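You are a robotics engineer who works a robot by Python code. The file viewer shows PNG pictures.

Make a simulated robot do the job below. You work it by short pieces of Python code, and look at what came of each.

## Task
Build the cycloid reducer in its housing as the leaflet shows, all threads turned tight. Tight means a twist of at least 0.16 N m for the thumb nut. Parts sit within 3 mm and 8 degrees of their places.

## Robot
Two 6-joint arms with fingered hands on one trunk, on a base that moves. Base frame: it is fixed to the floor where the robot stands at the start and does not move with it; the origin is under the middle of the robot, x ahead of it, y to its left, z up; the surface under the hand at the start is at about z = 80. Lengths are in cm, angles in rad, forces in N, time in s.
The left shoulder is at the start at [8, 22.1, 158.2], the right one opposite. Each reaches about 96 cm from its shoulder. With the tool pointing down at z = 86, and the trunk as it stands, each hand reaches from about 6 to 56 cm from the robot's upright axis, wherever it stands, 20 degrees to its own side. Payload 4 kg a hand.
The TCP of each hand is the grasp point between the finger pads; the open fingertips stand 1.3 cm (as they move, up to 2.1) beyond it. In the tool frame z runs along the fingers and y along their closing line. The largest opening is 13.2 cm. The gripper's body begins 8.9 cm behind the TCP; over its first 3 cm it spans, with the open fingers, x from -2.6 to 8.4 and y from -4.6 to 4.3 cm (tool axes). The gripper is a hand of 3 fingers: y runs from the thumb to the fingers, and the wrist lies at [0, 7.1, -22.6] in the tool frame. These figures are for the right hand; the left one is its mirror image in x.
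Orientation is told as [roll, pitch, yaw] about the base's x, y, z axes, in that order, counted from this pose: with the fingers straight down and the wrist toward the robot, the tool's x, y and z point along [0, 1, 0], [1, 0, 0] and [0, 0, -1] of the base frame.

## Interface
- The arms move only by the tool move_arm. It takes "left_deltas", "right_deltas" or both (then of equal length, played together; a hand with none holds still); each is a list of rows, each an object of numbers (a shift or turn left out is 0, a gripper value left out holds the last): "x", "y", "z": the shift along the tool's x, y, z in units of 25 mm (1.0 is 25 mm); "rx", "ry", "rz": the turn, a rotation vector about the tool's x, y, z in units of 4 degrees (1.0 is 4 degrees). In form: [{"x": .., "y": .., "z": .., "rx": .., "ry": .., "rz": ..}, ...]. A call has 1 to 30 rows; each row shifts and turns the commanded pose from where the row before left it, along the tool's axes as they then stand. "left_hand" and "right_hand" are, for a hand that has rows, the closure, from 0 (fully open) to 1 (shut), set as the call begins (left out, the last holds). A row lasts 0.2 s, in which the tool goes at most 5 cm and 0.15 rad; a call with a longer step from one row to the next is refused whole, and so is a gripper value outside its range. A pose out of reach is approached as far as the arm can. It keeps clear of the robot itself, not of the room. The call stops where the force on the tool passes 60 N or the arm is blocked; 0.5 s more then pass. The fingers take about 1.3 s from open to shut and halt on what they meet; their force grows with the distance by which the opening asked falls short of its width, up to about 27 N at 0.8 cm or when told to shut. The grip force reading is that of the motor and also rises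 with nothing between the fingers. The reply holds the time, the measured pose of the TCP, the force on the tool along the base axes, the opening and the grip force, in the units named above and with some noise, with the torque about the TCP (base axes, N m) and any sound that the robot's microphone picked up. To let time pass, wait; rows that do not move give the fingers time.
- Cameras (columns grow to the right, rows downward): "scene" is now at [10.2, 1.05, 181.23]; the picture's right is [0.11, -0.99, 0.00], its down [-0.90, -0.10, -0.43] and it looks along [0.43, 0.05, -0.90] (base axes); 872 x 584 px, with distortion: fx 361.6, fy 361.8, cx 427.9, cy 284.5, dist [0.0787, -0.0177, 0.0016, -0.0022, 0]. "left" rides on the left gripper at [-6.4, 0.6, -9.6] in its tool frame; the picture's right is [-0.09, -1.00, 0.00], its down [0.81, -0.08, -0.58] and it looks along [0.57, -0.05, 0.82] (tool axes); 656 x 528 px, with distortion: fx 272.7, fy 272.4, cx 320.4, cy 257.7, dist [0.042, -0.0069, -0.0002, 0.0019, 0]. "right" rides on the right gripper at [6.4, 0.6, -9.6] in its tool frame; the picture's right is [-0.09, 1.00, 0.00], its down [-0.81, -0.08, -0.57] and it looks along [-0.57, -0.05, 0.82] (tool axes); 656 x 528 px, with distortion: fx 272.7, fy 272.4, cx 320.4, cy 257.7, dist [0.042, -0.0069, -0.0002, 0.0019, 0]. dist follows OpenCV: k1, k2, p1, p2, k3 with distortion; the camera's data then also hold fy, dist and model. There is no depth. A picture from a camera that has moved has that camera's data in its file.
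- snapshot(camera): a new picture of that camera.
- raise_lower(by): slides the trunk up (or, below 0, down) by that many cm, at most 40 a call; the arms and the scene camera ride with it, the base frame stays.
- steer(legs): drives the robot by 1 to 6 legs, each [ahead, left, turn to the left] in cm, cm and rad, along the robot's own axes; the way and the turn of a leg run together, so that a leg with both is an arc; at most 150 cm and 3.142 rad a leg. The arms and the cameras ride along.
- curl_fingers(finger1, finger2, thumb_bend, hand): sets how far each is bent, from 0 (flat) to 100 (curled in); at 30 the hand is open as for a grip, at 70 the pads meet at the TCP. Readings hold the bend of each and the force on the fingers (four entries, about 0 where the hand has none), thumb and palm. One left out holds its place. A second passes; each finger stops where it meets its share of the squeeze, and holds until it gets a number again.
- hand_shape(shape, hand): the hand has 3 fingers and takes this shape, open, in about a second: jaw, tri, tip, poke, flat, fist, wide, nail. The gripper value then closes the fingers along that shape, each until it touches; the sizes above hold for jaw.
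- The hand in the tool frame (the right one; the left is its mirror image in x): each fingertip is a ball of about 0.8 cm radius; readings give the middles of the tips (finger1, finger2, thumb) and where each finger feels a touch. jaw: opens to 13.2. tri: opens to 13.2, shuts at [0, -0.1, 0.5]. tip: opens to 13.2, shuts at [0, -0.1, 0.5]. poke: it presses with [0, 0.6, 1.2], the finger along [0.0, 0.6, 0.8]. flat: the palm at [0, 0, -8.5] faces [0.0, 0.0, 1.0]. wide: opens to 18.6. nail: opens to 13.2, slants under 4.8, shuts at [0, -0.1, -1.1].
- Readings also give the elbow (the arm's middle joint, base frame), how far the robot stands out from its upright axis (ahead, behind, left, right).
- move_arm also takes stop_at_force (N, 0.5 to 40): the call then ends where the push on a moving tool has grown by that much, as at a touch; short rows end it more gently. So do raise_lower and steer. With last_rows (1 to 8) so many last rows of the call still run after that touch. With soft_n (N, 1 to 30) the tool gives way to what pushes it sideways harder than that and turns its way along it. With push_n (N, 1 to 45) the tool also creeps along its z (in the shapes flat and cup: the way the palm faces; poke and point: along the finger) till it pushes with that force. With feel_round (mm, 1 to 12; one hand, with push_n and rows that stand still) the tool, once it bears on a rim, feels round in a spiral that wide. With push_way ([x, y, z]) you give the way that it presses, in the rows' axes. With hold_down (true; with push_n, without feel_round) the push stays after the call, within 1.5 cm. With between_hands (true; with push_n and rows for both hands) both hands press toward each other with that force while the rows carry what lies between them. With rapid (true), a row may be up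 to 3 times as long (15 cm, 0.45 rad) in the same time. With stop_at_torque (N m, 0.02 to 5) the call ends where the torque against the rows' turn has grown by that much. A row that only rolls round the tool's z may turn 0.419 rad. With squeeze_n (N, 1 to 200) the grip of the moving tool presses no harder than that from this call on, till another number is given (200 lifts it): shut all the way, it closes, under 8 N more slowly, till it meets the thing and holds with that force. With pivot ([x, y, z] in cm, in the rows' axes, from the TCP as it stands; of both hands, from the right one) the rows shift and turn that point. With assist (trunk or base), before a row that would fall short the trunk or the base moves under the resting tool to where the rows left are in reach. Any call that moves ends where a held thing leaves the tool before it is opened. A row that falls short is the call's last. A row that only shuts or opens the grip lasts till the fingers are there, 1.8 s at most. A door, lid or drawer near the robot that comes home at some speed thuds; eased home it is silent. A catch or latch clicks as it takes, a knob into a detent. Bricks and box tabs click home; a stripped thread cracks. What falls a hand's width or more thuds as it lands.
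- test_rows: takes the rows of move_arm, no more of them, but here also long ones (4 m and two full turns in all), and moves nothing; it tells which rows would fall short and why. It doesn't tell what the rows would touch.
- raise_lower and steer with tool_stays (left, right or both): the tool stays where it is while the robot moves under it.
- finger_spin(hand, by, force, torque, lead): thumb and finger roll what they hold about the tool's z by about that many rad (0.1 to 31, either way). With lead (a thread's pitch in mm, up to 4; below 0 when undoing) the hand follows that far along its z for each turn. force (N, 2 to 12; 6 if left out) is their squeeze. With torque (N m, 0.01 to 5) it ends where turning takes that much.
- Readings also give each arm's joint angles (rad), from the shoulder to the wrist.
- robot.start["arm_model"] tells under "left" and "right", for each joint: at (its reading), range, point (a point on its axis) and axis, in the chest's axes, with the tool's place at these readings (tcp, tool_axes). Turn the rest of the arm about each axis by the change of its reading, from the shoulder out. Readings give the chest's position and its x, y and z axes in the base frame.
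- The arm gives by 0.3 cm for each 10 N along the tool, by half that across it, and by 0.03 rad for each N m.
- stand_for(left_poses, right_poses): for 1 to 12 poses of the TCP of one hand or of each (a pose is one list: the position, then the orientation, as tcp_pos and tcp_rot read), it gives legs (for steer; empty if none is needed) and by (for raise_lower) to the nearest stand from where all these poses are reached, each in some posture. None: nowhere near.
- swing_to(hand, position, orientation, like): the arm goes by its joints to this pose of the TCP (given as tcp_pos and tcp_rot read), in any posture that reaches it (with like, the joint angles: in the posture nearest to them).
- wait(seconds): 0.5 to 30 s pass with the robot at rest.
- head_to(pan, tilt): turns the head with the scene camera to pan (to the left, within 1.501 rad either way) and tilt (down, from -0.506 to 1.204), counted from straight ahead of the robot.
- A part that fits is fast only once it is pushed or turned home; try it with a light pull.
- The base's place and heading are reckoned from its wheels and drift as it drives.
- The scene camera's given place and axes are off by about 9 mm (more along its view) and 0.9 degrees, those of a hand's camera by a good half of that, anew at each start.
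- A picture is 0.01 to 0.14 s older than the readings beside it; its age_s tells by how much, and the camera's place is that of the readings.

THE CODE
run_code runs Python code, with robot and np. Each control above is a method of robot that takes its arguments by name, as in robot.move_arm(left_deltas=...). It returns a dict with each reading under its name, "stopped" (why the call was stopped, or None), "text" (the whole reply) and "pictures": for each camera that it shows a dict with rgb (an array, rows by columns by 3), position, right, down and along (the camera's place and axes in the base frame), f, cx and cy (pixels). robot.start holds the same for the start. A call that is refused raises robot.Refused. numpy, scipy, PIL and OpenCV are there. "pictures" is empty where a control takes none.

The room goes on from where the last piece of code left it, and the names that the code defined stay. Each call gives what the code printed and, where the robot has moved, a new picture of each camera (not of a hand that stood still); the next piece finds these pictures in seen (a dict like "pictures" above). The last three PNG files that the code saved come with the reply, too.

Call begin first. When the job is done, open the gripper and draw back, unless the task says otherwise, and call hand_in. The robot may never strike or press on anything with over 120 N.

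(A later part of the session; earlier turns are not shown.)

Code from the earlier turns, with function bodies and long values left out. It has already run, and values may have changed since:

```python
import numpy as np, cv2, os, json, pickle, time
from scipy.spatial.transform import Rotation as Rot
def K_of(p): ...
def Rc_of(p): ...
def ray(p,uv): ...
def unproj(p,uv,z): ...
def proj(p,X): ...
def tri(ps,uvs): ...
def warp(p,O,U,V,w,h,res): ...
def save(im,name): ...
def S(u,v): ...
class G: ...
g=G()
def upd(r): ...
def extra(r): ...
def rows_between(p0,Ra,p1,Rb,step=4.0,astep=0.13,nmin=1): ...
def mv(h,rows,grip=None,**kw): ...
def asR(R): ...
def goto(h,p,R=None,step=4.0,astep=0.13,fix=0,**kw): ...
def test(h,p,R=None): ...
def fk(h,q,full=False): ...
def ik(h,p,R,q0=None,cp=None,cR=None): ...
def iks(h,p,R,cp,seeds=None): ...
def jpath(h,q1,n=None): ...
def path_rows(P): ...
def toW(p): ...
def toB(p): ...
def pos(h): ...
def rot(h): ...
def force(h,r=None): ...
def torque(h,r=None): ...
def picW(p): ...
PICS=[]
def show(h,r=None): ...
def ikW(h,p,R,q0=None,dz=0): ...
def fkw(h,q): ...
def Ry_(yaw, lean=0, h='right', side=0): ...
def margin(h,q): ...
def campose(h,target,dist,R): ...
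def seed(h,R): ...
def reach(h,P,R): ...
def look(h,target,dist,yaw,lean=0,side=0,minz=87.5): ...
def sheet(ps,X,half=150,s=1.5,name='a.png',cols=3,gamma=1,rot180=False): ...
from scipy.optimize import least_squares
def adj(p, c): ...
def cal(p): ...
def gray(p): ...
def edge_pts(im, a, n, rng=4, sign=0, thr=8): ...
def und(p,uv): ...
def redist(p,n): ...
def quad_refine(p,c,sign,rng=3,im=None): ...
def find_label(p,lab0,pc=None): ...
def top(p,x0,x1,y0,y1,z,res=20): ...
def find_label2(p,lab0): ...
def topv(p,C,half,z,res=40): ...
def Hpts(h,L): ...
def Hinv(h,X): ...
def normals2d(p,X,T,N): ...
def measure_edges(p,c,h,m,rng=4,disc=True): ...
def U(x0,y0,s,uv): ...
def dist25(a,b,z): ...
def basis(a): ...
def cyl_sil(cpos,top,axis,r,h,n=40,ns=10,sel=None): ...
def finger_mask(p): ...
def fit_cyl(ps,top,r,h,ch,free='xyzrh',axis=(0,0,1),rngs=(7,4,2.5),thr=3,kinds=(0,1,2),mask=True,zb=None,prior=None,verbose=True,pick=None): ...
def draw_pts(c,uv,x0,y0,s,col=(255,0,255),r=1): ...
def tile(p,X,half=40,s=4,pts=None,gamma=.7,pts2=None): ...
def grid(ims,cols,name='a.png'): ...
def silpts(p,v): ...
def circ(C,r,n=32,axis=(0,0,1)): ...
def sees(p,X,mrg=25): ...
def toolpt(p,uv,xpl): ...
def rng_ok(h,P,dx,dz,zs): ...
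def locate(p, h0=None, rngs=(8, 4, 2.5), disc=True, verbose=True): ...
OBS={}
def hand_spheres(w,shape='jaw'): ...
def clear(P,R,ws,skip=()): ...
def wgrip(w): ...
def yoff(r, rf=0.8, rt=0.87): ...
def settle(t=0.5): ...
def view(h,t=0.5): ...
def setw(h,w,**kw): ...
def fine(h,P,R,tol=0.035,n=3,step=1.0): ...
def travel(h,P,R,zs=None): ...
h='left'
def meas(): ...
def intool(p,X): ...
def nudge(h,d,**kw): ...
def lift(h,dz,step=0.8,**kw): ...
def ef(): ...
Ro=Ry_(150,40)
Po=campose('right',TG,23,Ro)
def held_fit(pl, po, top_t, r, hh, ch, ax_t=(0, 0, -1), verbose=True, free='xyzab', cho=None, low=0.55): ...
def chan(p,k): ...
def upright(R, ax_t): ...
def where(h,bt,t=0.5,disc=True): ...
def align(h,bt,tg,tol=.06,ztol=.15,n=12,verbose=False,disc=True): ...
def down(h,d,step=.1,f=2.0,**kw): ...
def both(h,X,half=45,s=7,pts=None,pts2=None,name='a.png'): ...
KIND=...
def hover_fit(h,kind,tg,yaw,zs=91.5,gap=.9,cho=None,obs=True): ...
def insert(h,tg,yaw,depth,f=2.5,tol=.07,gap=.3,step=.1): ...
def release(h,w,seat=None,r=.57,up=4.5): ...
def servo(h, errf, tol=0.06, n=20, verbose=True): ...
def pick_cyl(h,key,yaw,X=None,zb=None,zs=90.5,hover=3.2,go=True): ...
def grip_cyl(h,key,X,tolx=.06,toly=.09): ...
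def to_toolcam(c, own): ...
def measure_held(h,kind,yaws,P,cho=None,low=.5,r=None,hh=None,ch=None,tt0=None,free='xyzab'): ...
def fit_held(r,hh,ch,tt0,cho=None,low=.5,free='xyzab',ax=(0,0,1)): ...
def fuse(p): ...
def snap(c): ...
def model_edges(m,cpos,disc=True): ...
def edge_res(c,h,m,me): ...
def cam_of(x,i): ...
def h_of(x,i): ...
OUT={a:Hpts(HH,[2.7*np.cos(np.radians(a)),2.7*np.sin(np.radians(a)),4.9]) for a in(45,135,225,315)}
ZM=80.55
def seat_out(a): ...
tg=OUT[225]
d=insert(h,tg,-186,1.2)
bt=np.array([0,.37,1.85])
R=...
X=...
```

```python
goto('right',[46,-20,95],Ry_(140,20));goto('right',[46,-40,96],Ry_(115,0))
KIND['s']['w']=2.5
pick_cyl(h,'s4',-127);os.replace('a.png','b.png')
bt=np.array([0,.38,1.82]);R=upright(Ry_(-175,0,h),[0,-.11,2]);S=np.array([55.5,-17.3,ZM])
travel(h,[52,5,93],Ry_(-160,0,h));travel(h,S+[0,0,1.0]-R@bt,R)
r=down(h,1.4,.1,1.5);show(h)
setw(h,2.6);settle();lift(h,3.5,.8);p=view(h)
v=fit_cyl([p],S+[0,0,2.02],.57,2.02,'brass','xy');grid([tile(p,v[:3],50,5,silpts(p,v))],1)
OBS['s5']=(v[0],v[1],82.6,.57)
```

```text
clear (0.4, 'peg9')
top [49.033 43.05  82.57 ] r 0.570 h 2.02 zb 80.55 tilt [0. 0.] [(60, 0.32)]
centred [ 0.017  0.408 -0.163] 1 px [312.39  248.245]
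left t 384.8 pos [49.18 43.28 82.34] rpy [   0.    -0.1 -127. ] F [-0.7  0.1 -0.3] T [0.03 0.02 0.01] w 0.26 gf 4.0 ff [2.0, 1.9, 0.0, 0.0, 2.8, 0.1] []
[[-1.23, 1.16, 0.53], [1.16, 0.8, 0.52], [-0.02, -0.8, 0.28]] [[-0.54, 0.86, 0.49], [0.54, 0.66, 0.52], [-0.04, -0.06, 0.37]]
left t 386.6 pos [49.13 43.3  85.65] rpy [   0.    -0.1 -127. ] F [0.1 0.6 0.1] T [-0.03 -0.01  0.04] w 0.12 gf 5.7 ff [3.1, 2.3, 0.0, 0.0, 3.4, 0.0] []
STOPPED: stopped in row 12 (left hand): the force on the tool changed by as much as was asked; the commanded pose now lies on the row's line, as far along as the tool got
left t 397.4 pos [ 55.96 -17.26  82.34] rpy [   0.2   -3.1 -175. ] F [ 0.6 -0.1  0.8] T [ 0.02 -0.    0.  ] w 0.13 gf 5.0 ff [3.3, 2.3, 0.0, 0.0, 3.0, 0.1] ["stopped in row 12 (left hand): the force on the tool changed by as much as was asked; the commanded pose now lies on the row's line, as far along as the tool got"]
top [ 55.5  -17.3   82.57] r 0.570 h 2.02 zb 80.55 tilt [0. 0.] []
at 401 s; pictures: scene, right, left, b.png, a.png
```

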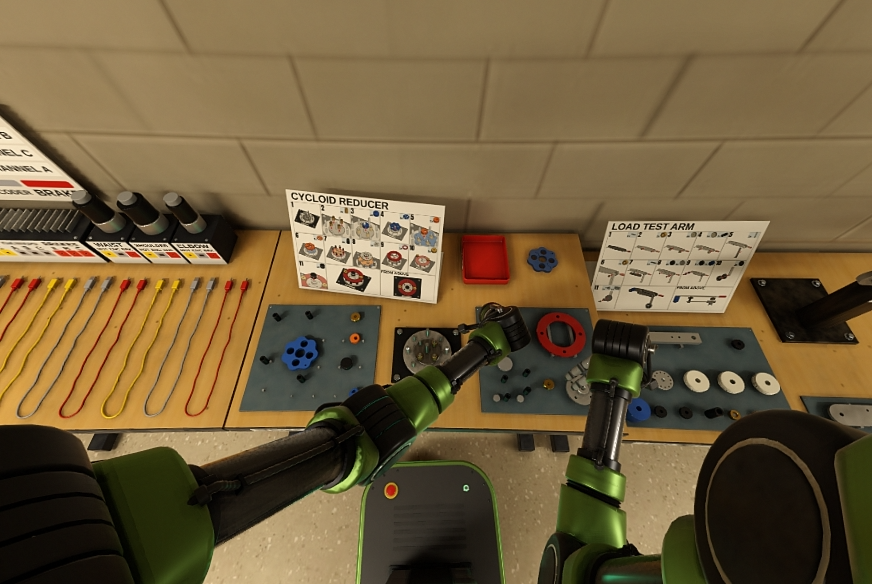

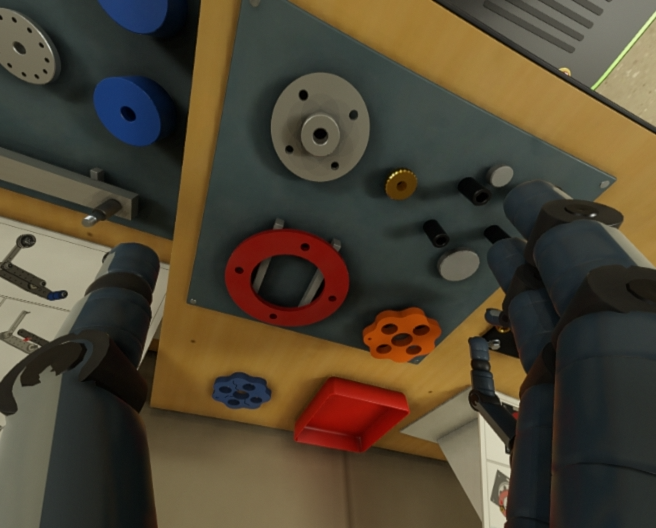

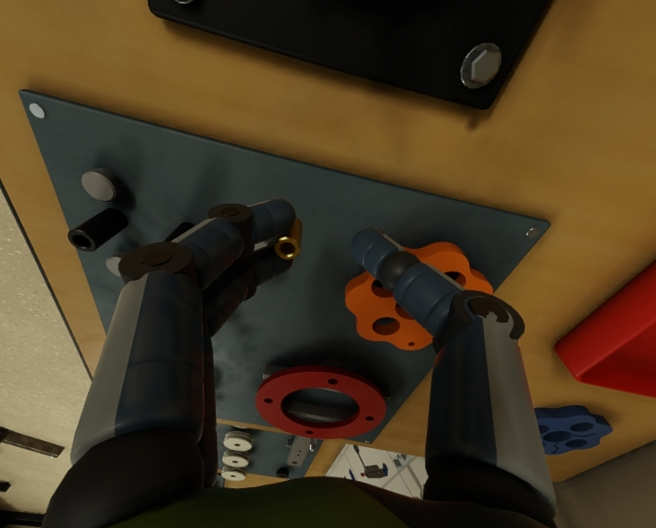

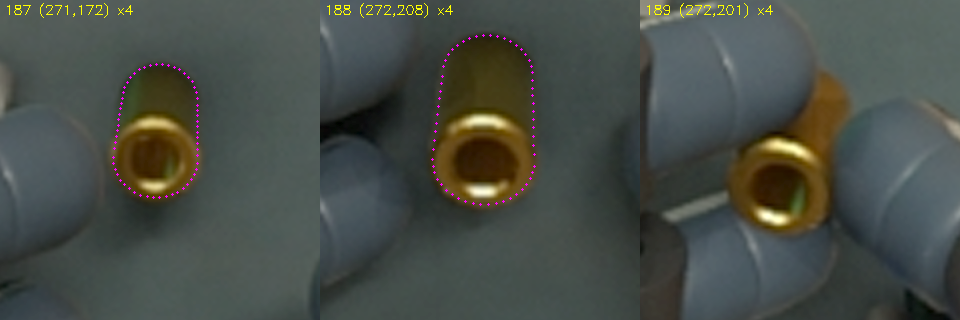

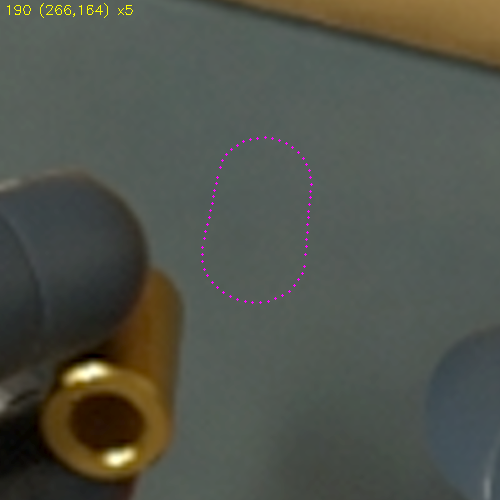

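```python
print(g.st['left_finger forces'],g.st['left_fingertips'],g.st.get('left_touch'))
r=mv(h,[{}],1.0,squeeze_n=4);r=settle();show(h);print(r['left_fingertips'],r.get('left_touch'),r['left_bend'])
p=view(h);a=to_toolcam(p,dict(p,fromarm=lambda X:X));g.mh=(a,[]);fit_held(.57,2.02,'brass',np.array([0,.55,-.2]),ax=(0,-.15,1))
```

```text
[1.2, 1.0, 0.0, 0.0, 0.0, 0.1] [[-1.22, 2.09, 0.5], [1.23, 2.08, 0.5], [-0.05, -2.18, 0.43]] [[-0.51, 1.85, 0.45], [0.57, 1.71, 0.48], None]
left t 403.5 pos [ 55.88 -17.16  85.75] rpy [   0.1   -3.  -175. ] F [-0.  -0.6 -1.1] T [ 0.03 -0.01  0.  ] w 0.0 gf 2.8 ff [3.3, 2.3, 0.2, 0.1, 3.3, 0.0] []
[[-1.22, 0.92, 0.56], [1.19, 0.47, 0.55], [-0.02, -0.81, 0.4]] [[-0.62, 0.78, 0.53], [0.62, 0.57, 0.46], [0.03, -0.11, 0.48]] [69.0, 72.0, 70.0]
top [-0.019 -0.574  0.183] r 0.570 h 2.02 zb -1.84 tilt [-0.014 -4.84 ] [(29, 0.46)]
  tool: top [-0.019  0.574 -0.183] bottom [-0.019  0.404  1.83 ] tilt [ 0.014 -4.823]
at 404 s; pictures: scene, left, a.png
```

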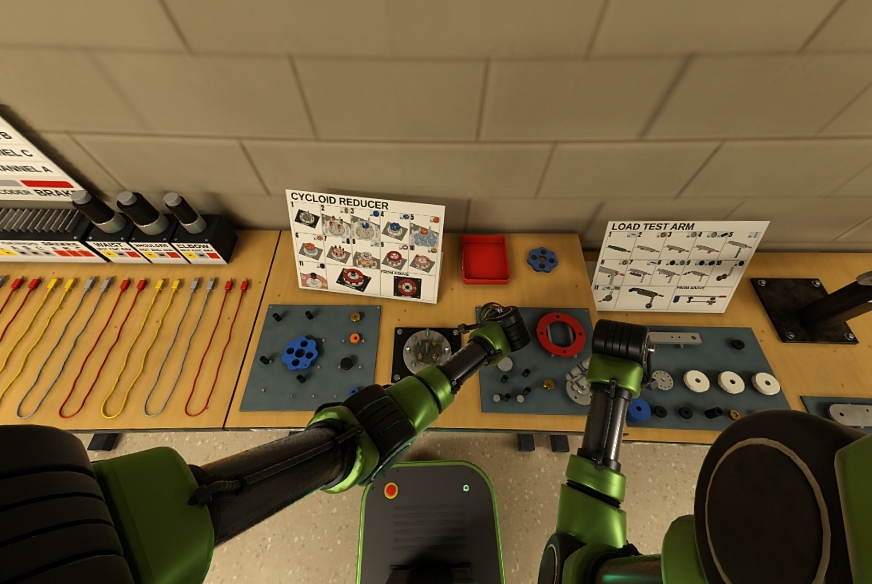

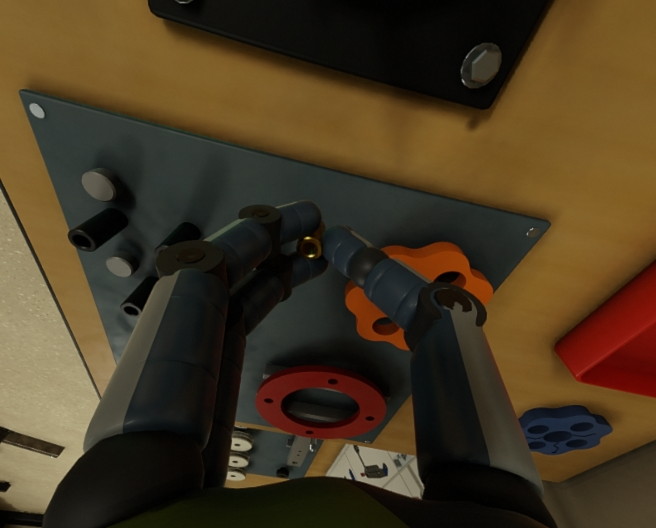

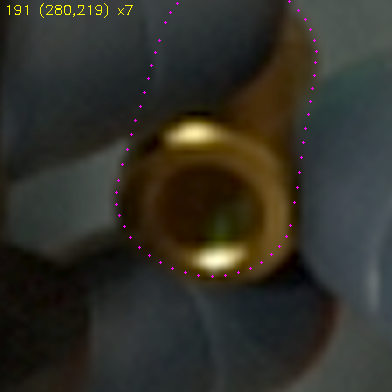

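```python
bt=g.bt.copy();ax=g.bt-g.tt
for dz in(0,1.5,3,4):
  for y in(-50,-55,-60):
    R=upright(Ry_(y,0,h),ax);o=[]
    for z in(-1.1,.4,1.5,3):
        q,e=ikW(h,OUT[45]+[0,0,z]-R@bt,R,seed(h,R),dz);o.append((round(margin(h,q),2),round(q[3],2)) if e<1e-3 else None)
    print(dz,y,clear(OUT[45]-[0,0,1.0]-R@bt,R,[0,1.5],['o45']),[None if a is None else (float(a[0]),float(a[1])) for a in o])
```

```text
0 -50 (0.21, 'p90') [(0.06, 1.03), (0.01, 1.1), None, None]
0 -55 (0.12, 'p90') [(0.08, 1.04), (0.03, 1.11), None, None]
0 -60 (0.07, 'p90') [(0.09, 1.05), (0.05, 1.11), (0.01, 1.16), None]
1.5 -50 (0.21, 'p90') [(0.11, 0.96), (0.06, 1.03), (0.02, 1.08), None]
1.5 -55 (0.12, 'p90') [(0.13, 0.96), (0.08, 1.04), (0.04, 1.09), None]
1.5 -60 (0.07, 'p90') [(0.15, 0.97), (0.09, 1.05), (0.06, 1.1), (0.01, 1.16)]
3 -50 (0.21, 'p90') [(0.17, 0.87), (0.11, 0.96), (0.07, 1.01), (0.02, 1.08)]
3 -55 (0.12, 'p90') [(0.19, 0.88), (0.13, 0.96), (0.09, 1.02), (0.04, 1.09)]
3 -60 (0.07, 'p90') [(0.2, 0.89), (0.15, 0.97), (0.11, 1.03), (0.06, 1.1)]
4 -50 (0.21, 'p90') [(0.22, 0.81), (0.15, 0.9), (0.11, 0.96), (0.06, 1.04)]
4 -55 (0.12, 'p90') [(0.23, 0.82), (0.17, 0.91), (0.13, 0.97), (0.07, 1.04)]
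4 -60 (0.07, 'p90') [(0.24, 0.83), (0.18, 0.92), (0.14, 0.98), (0.09, 1.05)]
at 404 s; pictures: none, as the robot has not moved
```

```python
OBS.pop('s5',None)
travel(h,[53,-1,93.5],Ry_(-160,0,h),93.5)
goto('right',[46,-20,95],Ry_(140,20));goto('right',Po,Ro,step=2)
measure_held(h,'s',(-188,-155,-120),[53,-1,93.5]);os.replace('a.png','b.png')
goto('right',[45,-20,94],Ry_(145,25))
r=upd(robot.raise_lower(by=3.5,tool_stays='both'));print(r['chest position'],r['trunk travel left (down, up)'])
tg=OUT[45];ax=g.bt-g.tt
R=upright(Ry_(-100,0,h),ax);travel(h,tg+[0.6,0.6,2.7]-R@g.bt,R)
R=upright(Ry_(-50,0,h),ax);print(clear(tg-[0,0,1.0]-R@g.bt,R,[0,1.5],['o45']))
travel(h,tg+[0,0,2.5]-R@g.bt,R);show(h)
goto(h,tg+[0,0,.8]-R@g.bt,R,step=.6);print(where(h,g.bt)-tg,g.last['nedge'],g.last['rms'],g.st['chest position'])
```

```text
top [-0.012 -0.547  0.261] r 0.570 h 2.02 zb -1.76 tilt [-0.386 -3.934] [(27, 0.36), (23, 0.26), (24, 0.15), (24, 0.17)]
  tool: top [-0.012  0.547 -0.261] bottom [0.001 0.409 1.754] tilt [ 0.385 -3.925]
[16.36, 17.12, 157.41] [-82.8, 1.2]
(0.22, 'shaft')
left t 424.6 pos [56.91  0.89 90.11] rpy [ -0.3  -4.2 -49.8] F [ 1.1  0.7 -0.4] T [ 0.03  0.02 -0.02] w 0.0 gf 2.6 ff [3.7, 2.6, 0.0, 0.0, 2.7, 0.1] []
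[ 0.061 -0.112  0.726] 102 0.15167400258889205 [16.49, 17.14, 157.34]
at 426 s; pictures: scene, right, left, b.png
```

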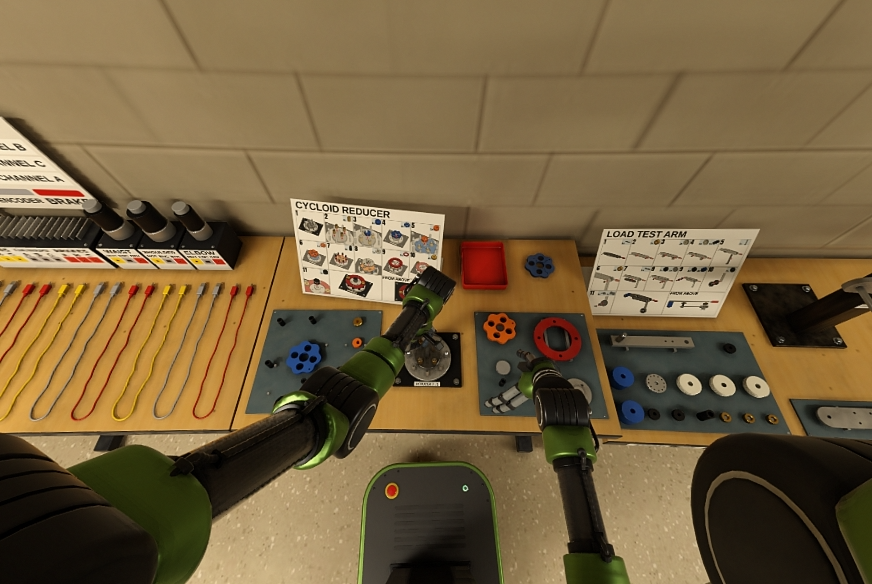

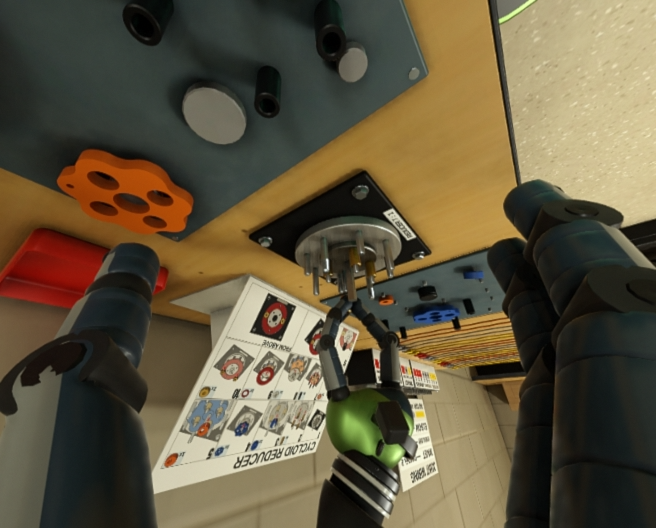

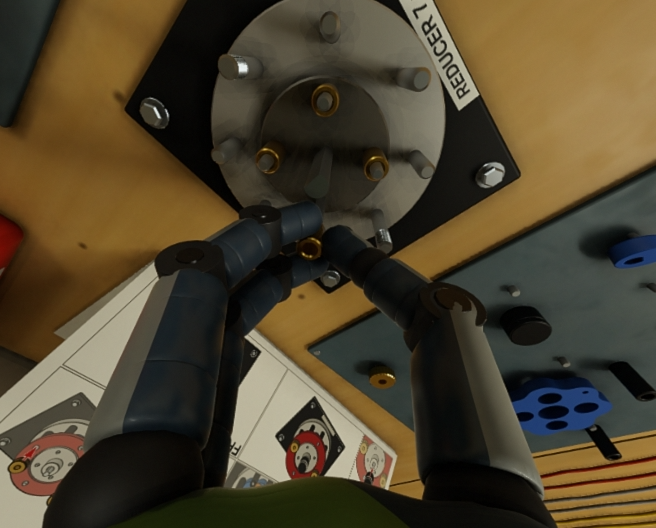

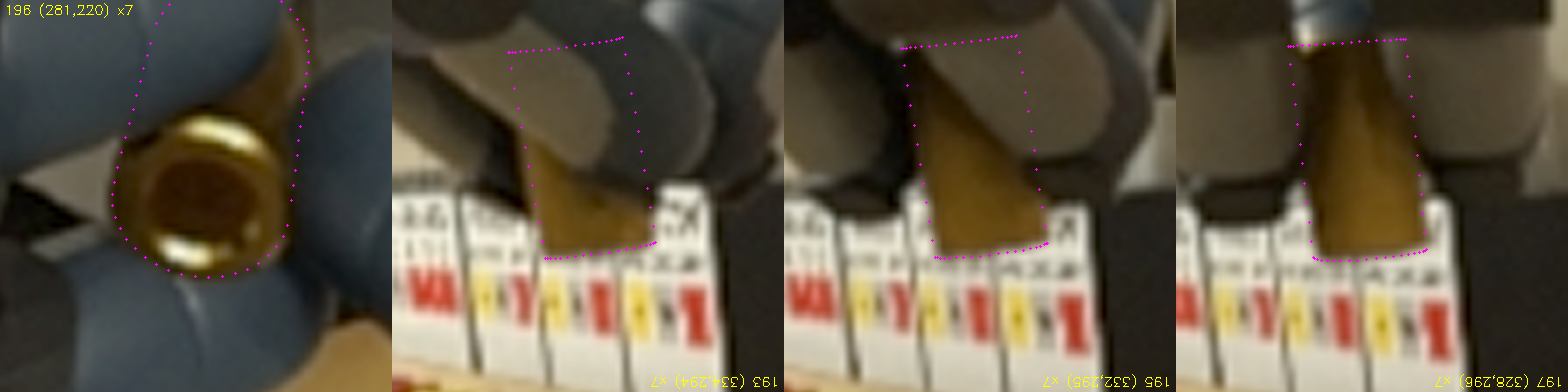

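```python
g.ims=[];d=insert(h,tg,-50,1.15)
if d>.9 and abs(force(h)[2])<2:
    setw(h,1.7);r=settle();show(h);print(r.get('left_touch'))
    if max(r['left_finger forces'])<.4:
        lift(h,3.6,.9);a,b,ims=both(h,seat_out(45),35,6,pts=circ(seat_out(45),.57),name=None);grid(g.ims+ims,4);OBS['sl45']=(*OUT[45][:2],84.8,.57)
```

```text
aligned [-0.029 -0.04  -0.023] edges 99 rms 0.18
at [-0.048 -0.    -1.239] F [ 0.312 -0.32   0.   ] [0.64  0.625 0.5  ]
depth 1.24 side [0.034 0.115] F [ 0.823  0.054 -0.3  ]
left t 434.8 pos [56.97  0.89 86.21] rpy [ -0.1  -3.7 -49.9] F [-0.1 -0.1  0.1] T [-0.03  0.02  0.02] w 1.8 gf 0.1 ff [0.0, 0.0, 0.1, 0.0, 0.3, 0.0] []
None
at 436 s; pictures: scene, left, a.png
```

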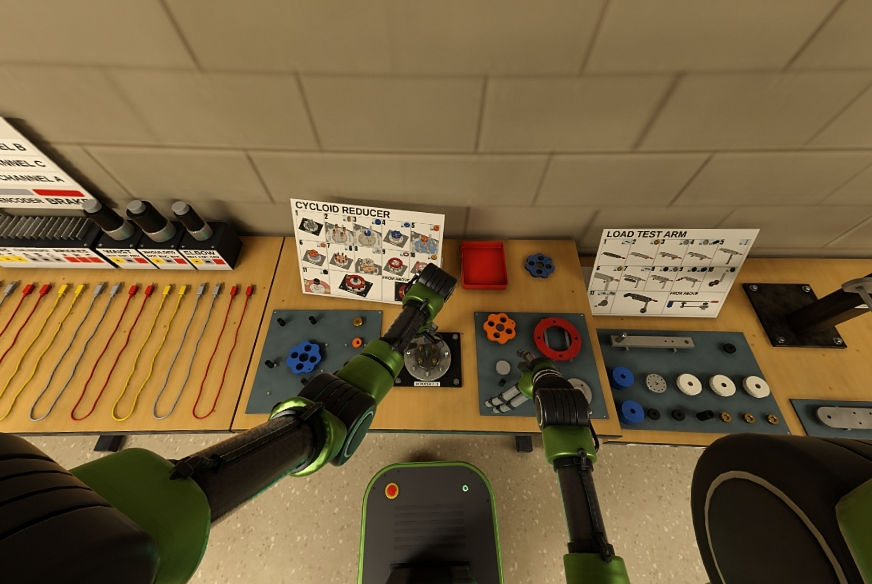

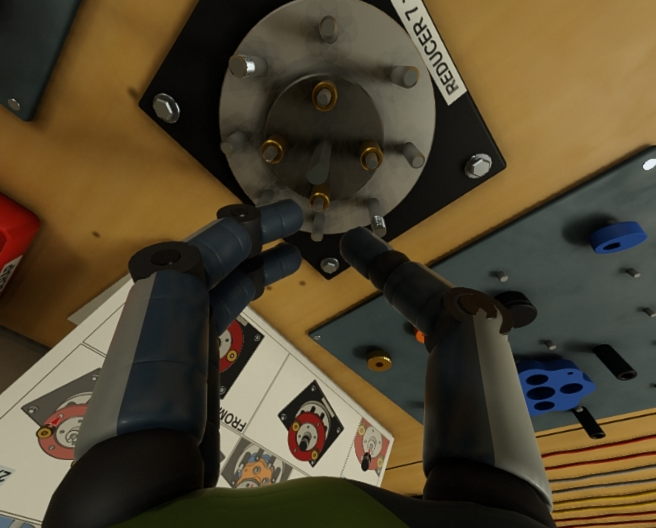

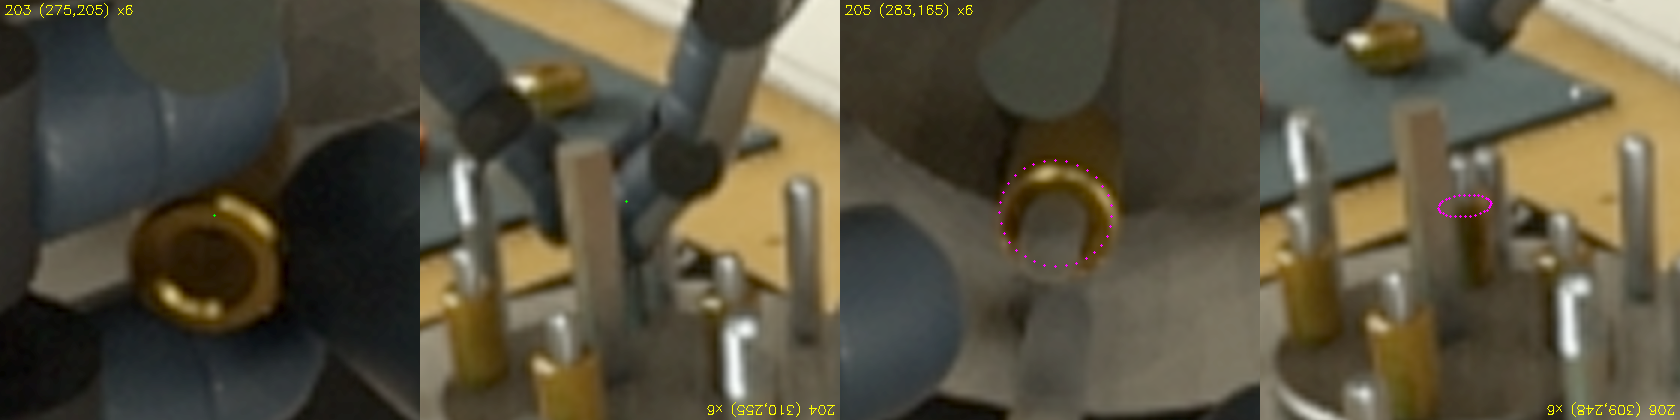

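```python
travel(h,[56.5,4,90.3],Ry_(-100,0,h));travel(h,[50,14,92],Ry_(-120,0,h))
r=upd(robot.raise_lower(by=-3.4,tool_stays='both'));print(r['chest position'])
setw(h,9)
BCV=[];C=np.array([45.33,17.7,81.5])
for yaw,lean,d in[(-90,0,17),(-130,0,17),(-175,0,17),(-160,-28,16),(-100,25,20)]:
    p=look(h,C,d,yaw,lean,minz=83.5)
    if p: BCV.append(cal(p))
grid([tile(p,C,36,7) for p in BCV],3)
```

```text
[16.33, 17.41, 154.25]
at 456 s; pictures: scene, left, a.png
```

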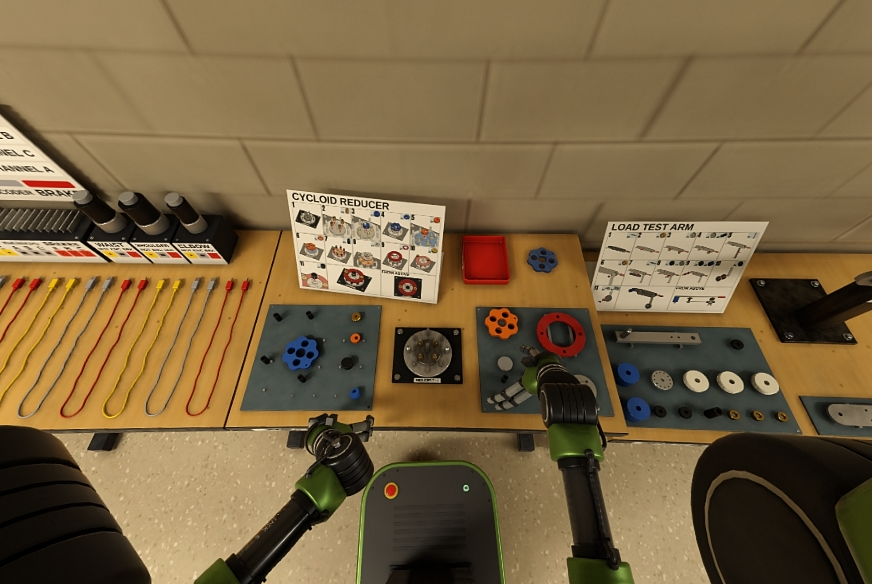

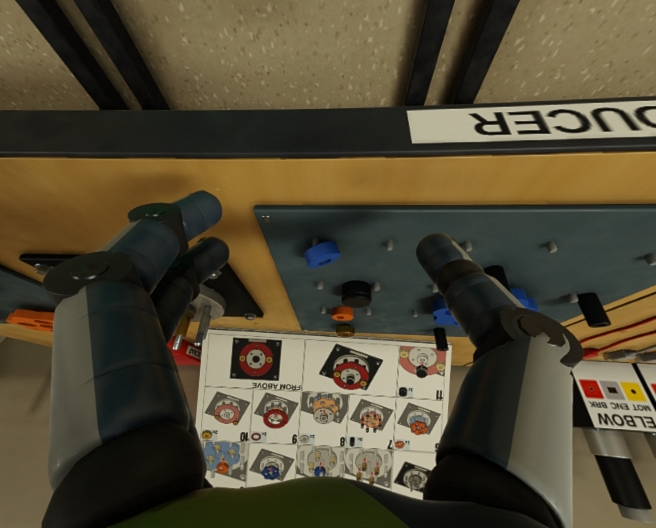

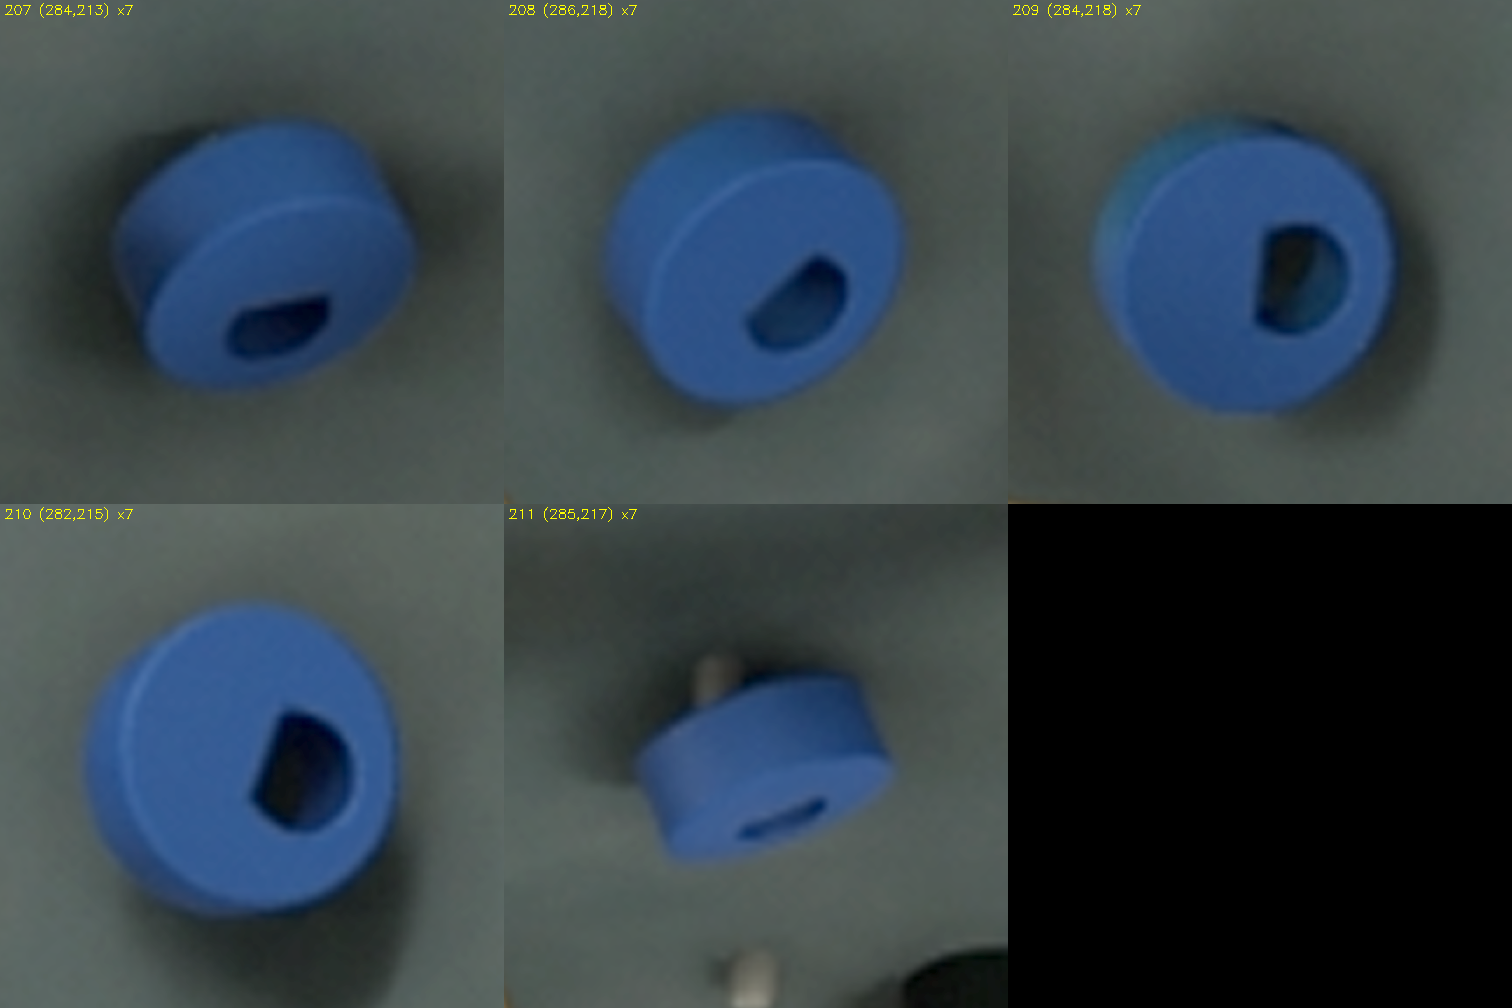

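```python
v=fit_cyl(BCV,[45.4,17.7,81.95],1.27,1.05,'blue','xyzrhab',axis=(.3,.22,1),rngs=(6,4,2.5,2))
BC=v.copy();ax=np.array([v[5],v[6],1]);ax/=np.linalg.norm(ax);print(ax,np.degrees(np.arccos(ax[2])),np.degrees(np.arctan2(ax[1],ax[0])))
u_,v_,_=basis(ax)
ims=[tile(p,C,36,5,silpts(p,v)) for p in BCV]
ims+=[warp(p,v[:3]+1.5*u_+1.5*v_,-v_,-u_,3,3,120) for p in BCV[1:4]]
grid(ims,4)
```

```text
top [45.274 17.892 82.136] r 1.285 h 0.93 zb 81.20 tilt [13.831 22.323] [(60, 0.38), (60, 0.4), (60, 0.57), (60, 0.81), (60, 0.32)]
[0.219 0.354 0.909] 24.623557764468455 58.2190178883196
at 456 s; pictures: a.png
```

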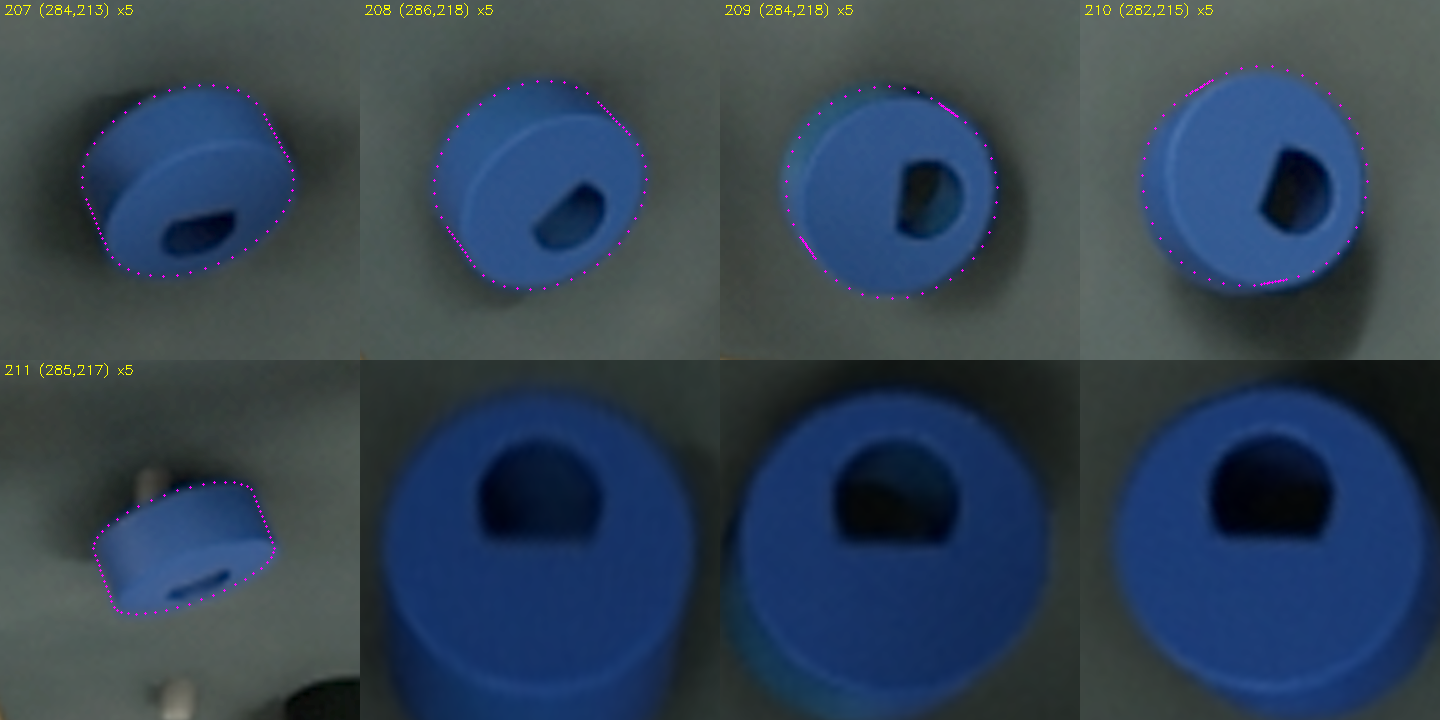

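```python
Cc=BC[:3]-ax*.48;d=np.array([np.cos(np.radians(58)),np.sin(np.radians(58)),0]);R=Ry_(-122,0,h)
setw(h,5.5)
# fingers at y=+3.55 in the tool; they meet the cam when its middle is about 1.7 in front of them
P=np.r_[Cc[:2],82.15]+d*(3.55-1.7-.5)
print(P,clear(P,R,[5.5],['bc']),clear(P+d*2.6,R,[5.5],['bc']))
travel(h,P+[0,0,3],R,88);goto(h,P,R,step=.6,stop_at_force=3);show(h);p0=view(h)
dt=rot(h).T@d*.15/2.5
r=mv(h,[dict(x=float(dt[0]),y=float(dt[1]),z=float(dt[2]))]*17,stop_at_force=3);show(h);p1_=view(h)
nudge(h,[0,.5,0]);lift(h,4,1);p=view(h)
grid([tile(q,Cc+d,60,4) for q in(p0,p1_,p)],3)
```

```text
[45.884 18.867 82.15 ] (1.54, 'peg2') (2.87, 'peg4')
left t 463.7 pos [45.72 18.95 82.08] rpy [   0.1    0.1 -121.6] F [0.5 0.5 0.2] T [-0.03 -0.02  0.01] w 5.47 gf 0.0 ff [0.0, 0.0, 0.0, 0.0, 0.0, 0.0] []
left t 468.0 pos [47.26 21.11 82.29] rpy [   0.1    0.1 -121.7] F [ 0.4 -0.4 -0.1] T [0.01 0.01 0.01] w 5.47 gf 0.2 ff [0.0, 0.1, 0.1, 0.0, 0.0, 0.0] []
at 471 s; pictures: scene, left, a.png
```

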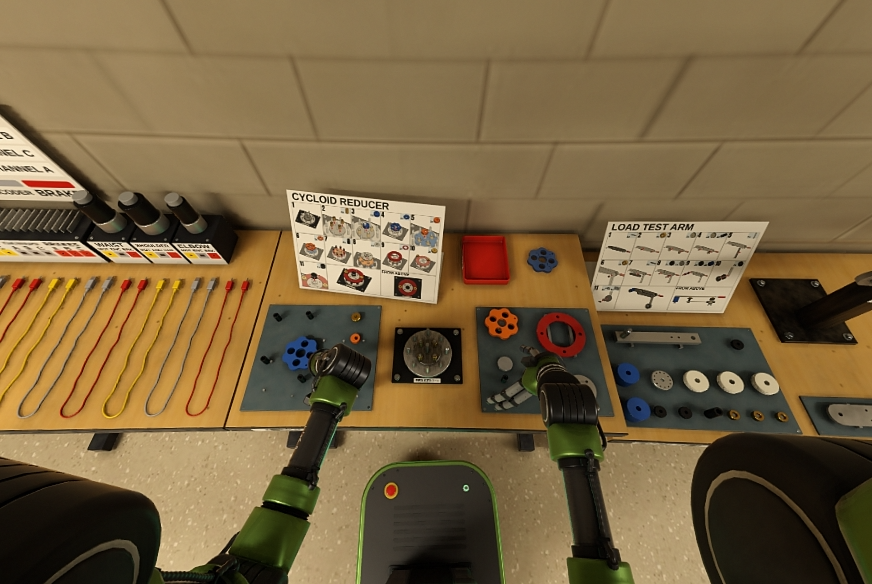

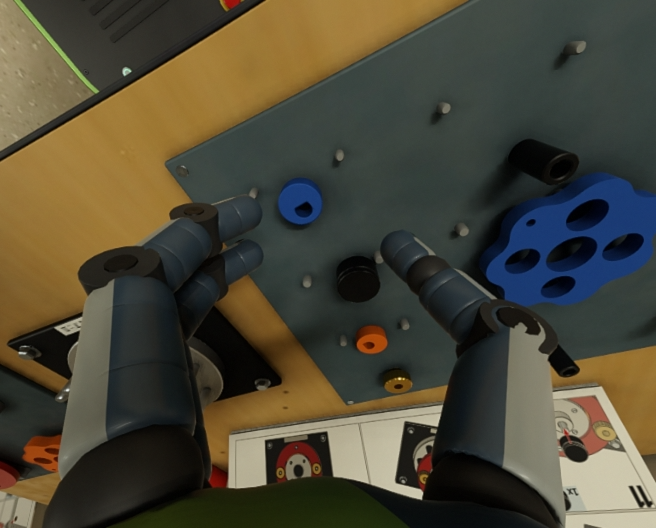

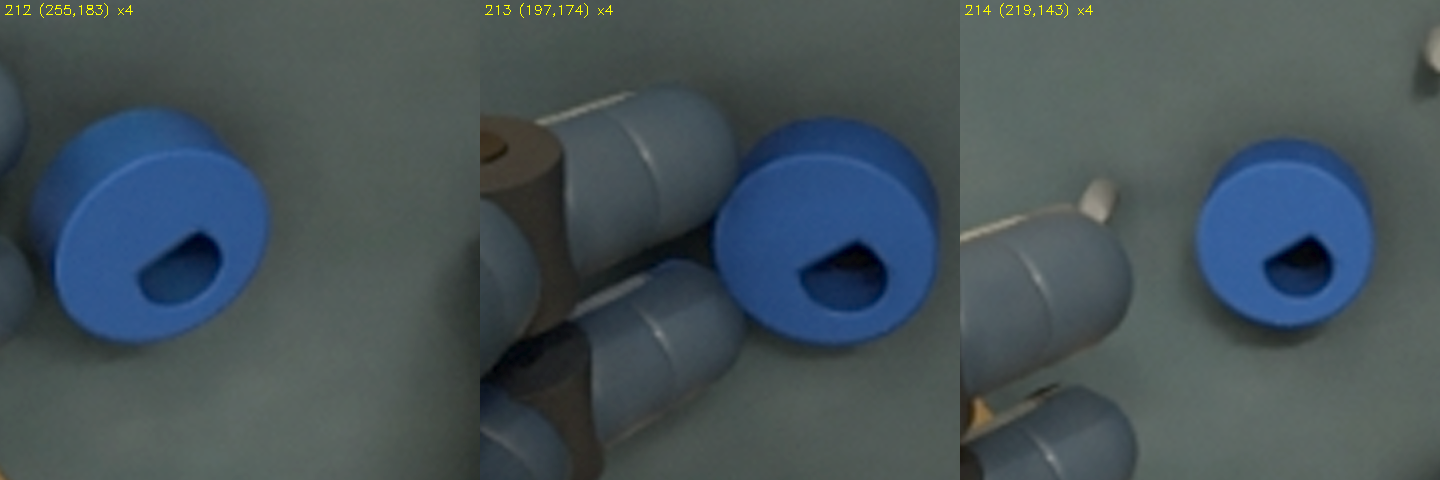

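```python
lib21=r'''
def PR(v):
    # pose v: x,y,z,yaw,a,b (a,b: slopes of the axis)
    a=np.array([v[4],v[5],1.]);a/=np.linalg.norm(a);c=np.cross([0,0,1.],a);s=np.linalg.norm(c)
    Rt=np.eye(3) if s<1e-9 else Rot.from_rotvec(c/s*np.arcsin(s)).as_matrix()
    return Rt@Rot.from_euler('z',v[3]).as_matrix()
def arc(cx,cy,r,a0,a1,n,z=0,sg=1):
    an=np.linspace(a0,a1,n,endpoint=abs(a1-a0)<6.2);N=np.c_[np.cos(an),np.sin(an),0*an]
    return N*r+[cx,cy,z],N*sg
def outer(P,N,hh,cl,rho=.05):
    # silhouette of a prism with top outline P and thickness hh, seen from cl
    near=((cl-P)*N).sum(1)>0;P=P.copy();P[:,2]-=near*hh if cl[2]>0 else (~near)*hh
    return P,N
def cam_model(d,cl):
    P1,N1=outer(*arc(0,0,d['r'],0,2*np.pi,48),d['h'],cl)
    a0=np.arccos(d['f']/d['rh'])
    P2,N2=arc(-d['e'],0,d['rh'],a0+.25,2*np.pi-a0-.25,26,sg=-1)
    t=np.linspace(-.75,.75,14)*d['rh']*np.sin(a0);P3=np.c_[np.full(14,d['f']-d['e']),t,0*t];N3=np.tile([-1.,0,0],(14,1))
    return np.vstack([P1,P2,P3]),np.vstack([N1,N2,N3]),np.r_[np.zeros(48),np.ones(40)]
def fit_part(ps,model,v,d,chs,free=(0,1,3),dfree=(),rngs=(5,3,2),thr=3,mask=True,prior=None,verbose=True,pick=None,shift=0):
    v=np.array(v,float);d=dict(d);free=list(free);nf=len(free);x=np.r_[v[free],[d[k] for k in dfree]];x0=x.copy()
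    pr=np.r_[np.array([2,2,2,1,.3,.3] if prior is None else prior)[free],np.full(len(dfree),.5)]
    def un(x):
        w=v.copy();w[free]=x[:nf];dd=dict(d,**dict(zip(dfree,x[nf:])));return w,dd
    for rng in rngs:
        w,dd=un(x);R=PR(w);M=[]
        for p in ps:
            cl=(p['position']-w[:3])@R;P,N,K=model(dd,cl);T=np.cross([0,0,1.],N);X=P@R.T+w[:3]
            uv,n=normals2d(p,X,T@R.T,N@R.T);e=uv.copy();ok=np.zeros(len(P),bool)
            for j,ch in enumerate(chs):
                k=K==j
                if ch and k.any(): e[k],ok[k],_=edge_pts(chan(p,ch),uv[k],n[k],rng,-1,thr)
            if pick is not None: ok&=pick(p,X,N@R.T,K)
            if mask:
                if 'fm' not in p:p['fm']=finger_mask(p)
                ij=np.round(e).astype(int);ok&=p['fm'][ij[:,1].clip(0,p['fm'].shape[0]-1),ij[:,0].clip(0,p['fm'].shape[1]-1)]==0
            M.append((e[ok],n[ok],ok,cl,K[ok]))
        def res(x,split=False):
            w,dd=un(x);R=PR(w);o=[]
            for i,(p,(e,n,ok,cl,K)) in enumerate(zip(ps,M)):
                r=((proj(p,model(dd,cl)[0][ok]@R.T+w[:3])-e)*n).sum(1) if ok.any() else np.zeros(0)
                if shift and len(ps)>1 and len(r)>4:
                    t=np.linalg.solve(n.T@n+np.eye(2)*shift,n.T@r);r=np.r_[r-n@t,t*np.sqrt(shift)]
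                o.append(r)
            return o if split else np.concatenate(o+[(x-x0)/pr*.4])
        s=least_squares(res,x,loss='soft_l1',f_scale=0.4,x_scale=0.1);x=s.x
    w,dd=un(x);o=res(x,True);g.fitM=M;g.fitq=[(len(a),round(float(np.median(np.abs(a))),2)) for a in o if len(a)]
    if verbose: print('pos',w[:3],'yaw %.1f'%np.degrees(w[3]),'tilt',np.degrees(w[4:]),{k:round(float(dd[k]),3) for k in dfree},g.fitq)
    return w,dd
def mpts(p,model,v,d):
    R=PR(v);P,N,K=model(d,(p['position']-v[:3])@R);return P[K>=0]@R.T+v[:3]
DBC=dict(r=1.29,h=.95,e=.33,rh=.53,f=.35)
'''
open('lib21.py','w').write(lib21); exec(lib21)
C=unproj(p,(219+(1286-960)/4,143+245/4),81.55);print(C)
BV=[p]
for yaw,lean,d in[(-160,-28,15.5),(-172,0,16)]:
    q=look(h,C,d,yaw,lean,minz=82.3)
    if q: BV.append(cal(q))
v,DBC=fit_part(BV,cam_model,[*C,np.radians(175),0,0],DBC,['blue','blueb'],(0,1,2,3),('r','h','e','rh','f'),shift=1)
BC=v.copy();grid([tile(q,v[:3],32,7,mpts(q,cam_model,v,DBC)) for q in BV],3)
```

```text
[46.338 19.606 81.55 ]
pos [46.362 19.42  81.538] yaw 185.0 tilt [0. 0.] {'r': 1.301, 'h': 0.968, 'e': 0.35, 'rh': 0.522, 'f': 0.34} [(90, 0.12), (90, 0.07), (90, 0.07)]
at 475 s; pictures: scene, left, a.png
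```

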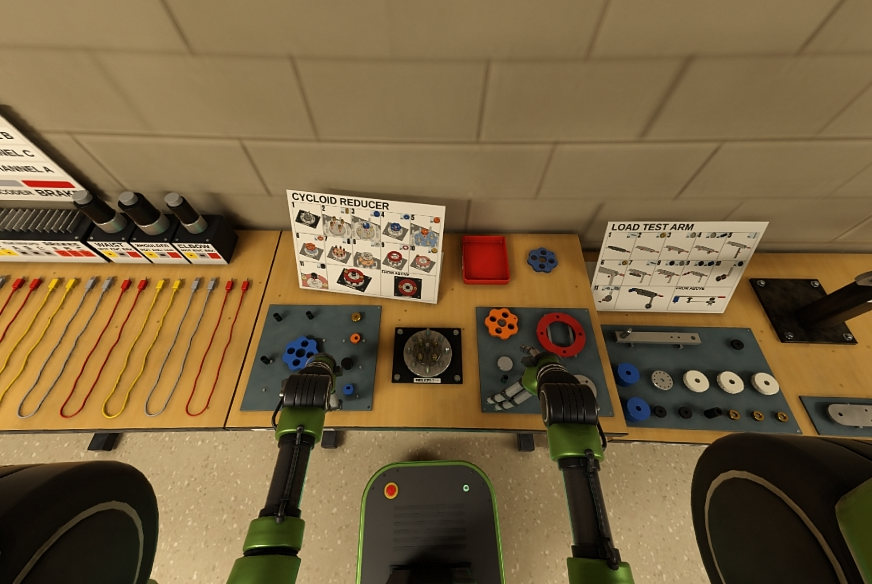

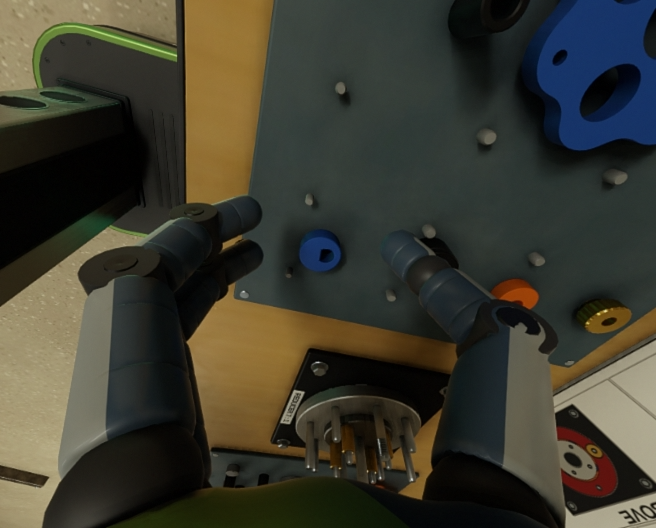

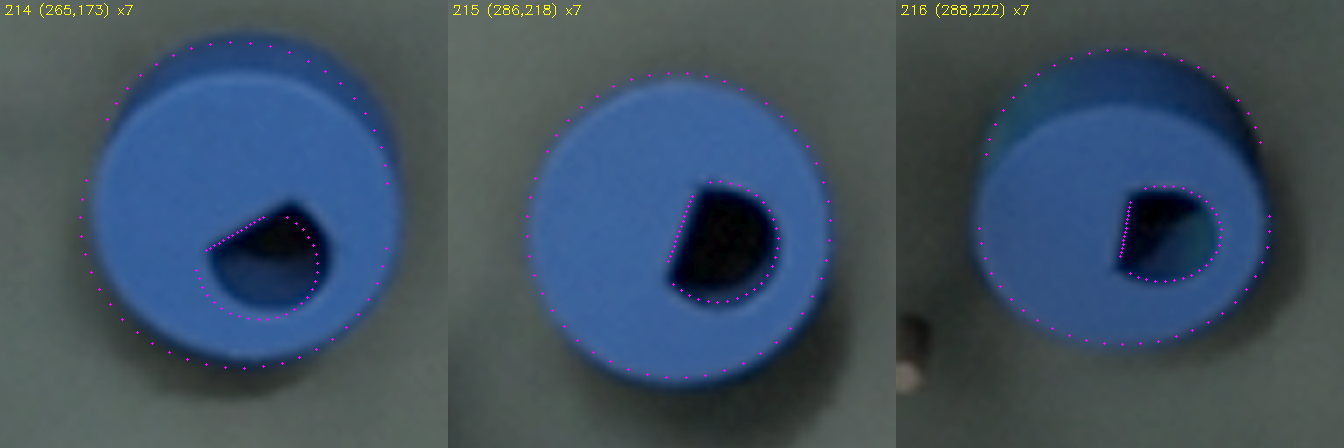

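```python
X,e=tri([BV[0],BV[2]],[(254,193),(289.5,274)]);print(X,e)
OBS['peg11']=(X[0],X[1],X[2]+.03,.2);OBS['bc']=(BC[0],BC[1],81.55,1.3)
print(yoff(1.3,.72,.75))
for y in(-165,-170,-175,-178,-181,-184):
    R=Ry_(y,0,h);P=np.r_[BC[:2],ZM+1.33]-R[:,1]*.18
    print(y,clear(P,R,[2.1,2.8,3.6],['bc']),round(reach(h,P,R),2),round(reach(h,P+[0,0,5],R),2),[round(reach(h,[55.3,-1.5,z],Ry_(y+82,0,h)),2) for z in(87.5,90,91)])
```

```text
[44.662 17.439 81.468] [array([0.1, 2. ]), array([-1.2, -1.2])]
(np.float64(0.1625346161220158), np.float64(1.9749307677559678))
-165 (-0.7, 'peg11') 0.55 0.47 [0.13, 0.05, 0.02]
-170 (-0.54, 'peg11') 0.39 0.32 [0.16, 0.09, 0.06]
-175 (-0.36, 'peg11') 0.21 0.16 [0.19, 0.12, 0.1]
-178 (-0.27, 'peg11') 0.09 0.06 [0.22, 0.15, 0.12]
-181 (-0.19, 'peg11') -1 -1 [0.24, 0.17, 0.15]
-184 (-0.1, 'peg11') -1 -1 [0.26, 0.2, 0.17]
at 475 s; pictures: none, as the robot has not moved
```

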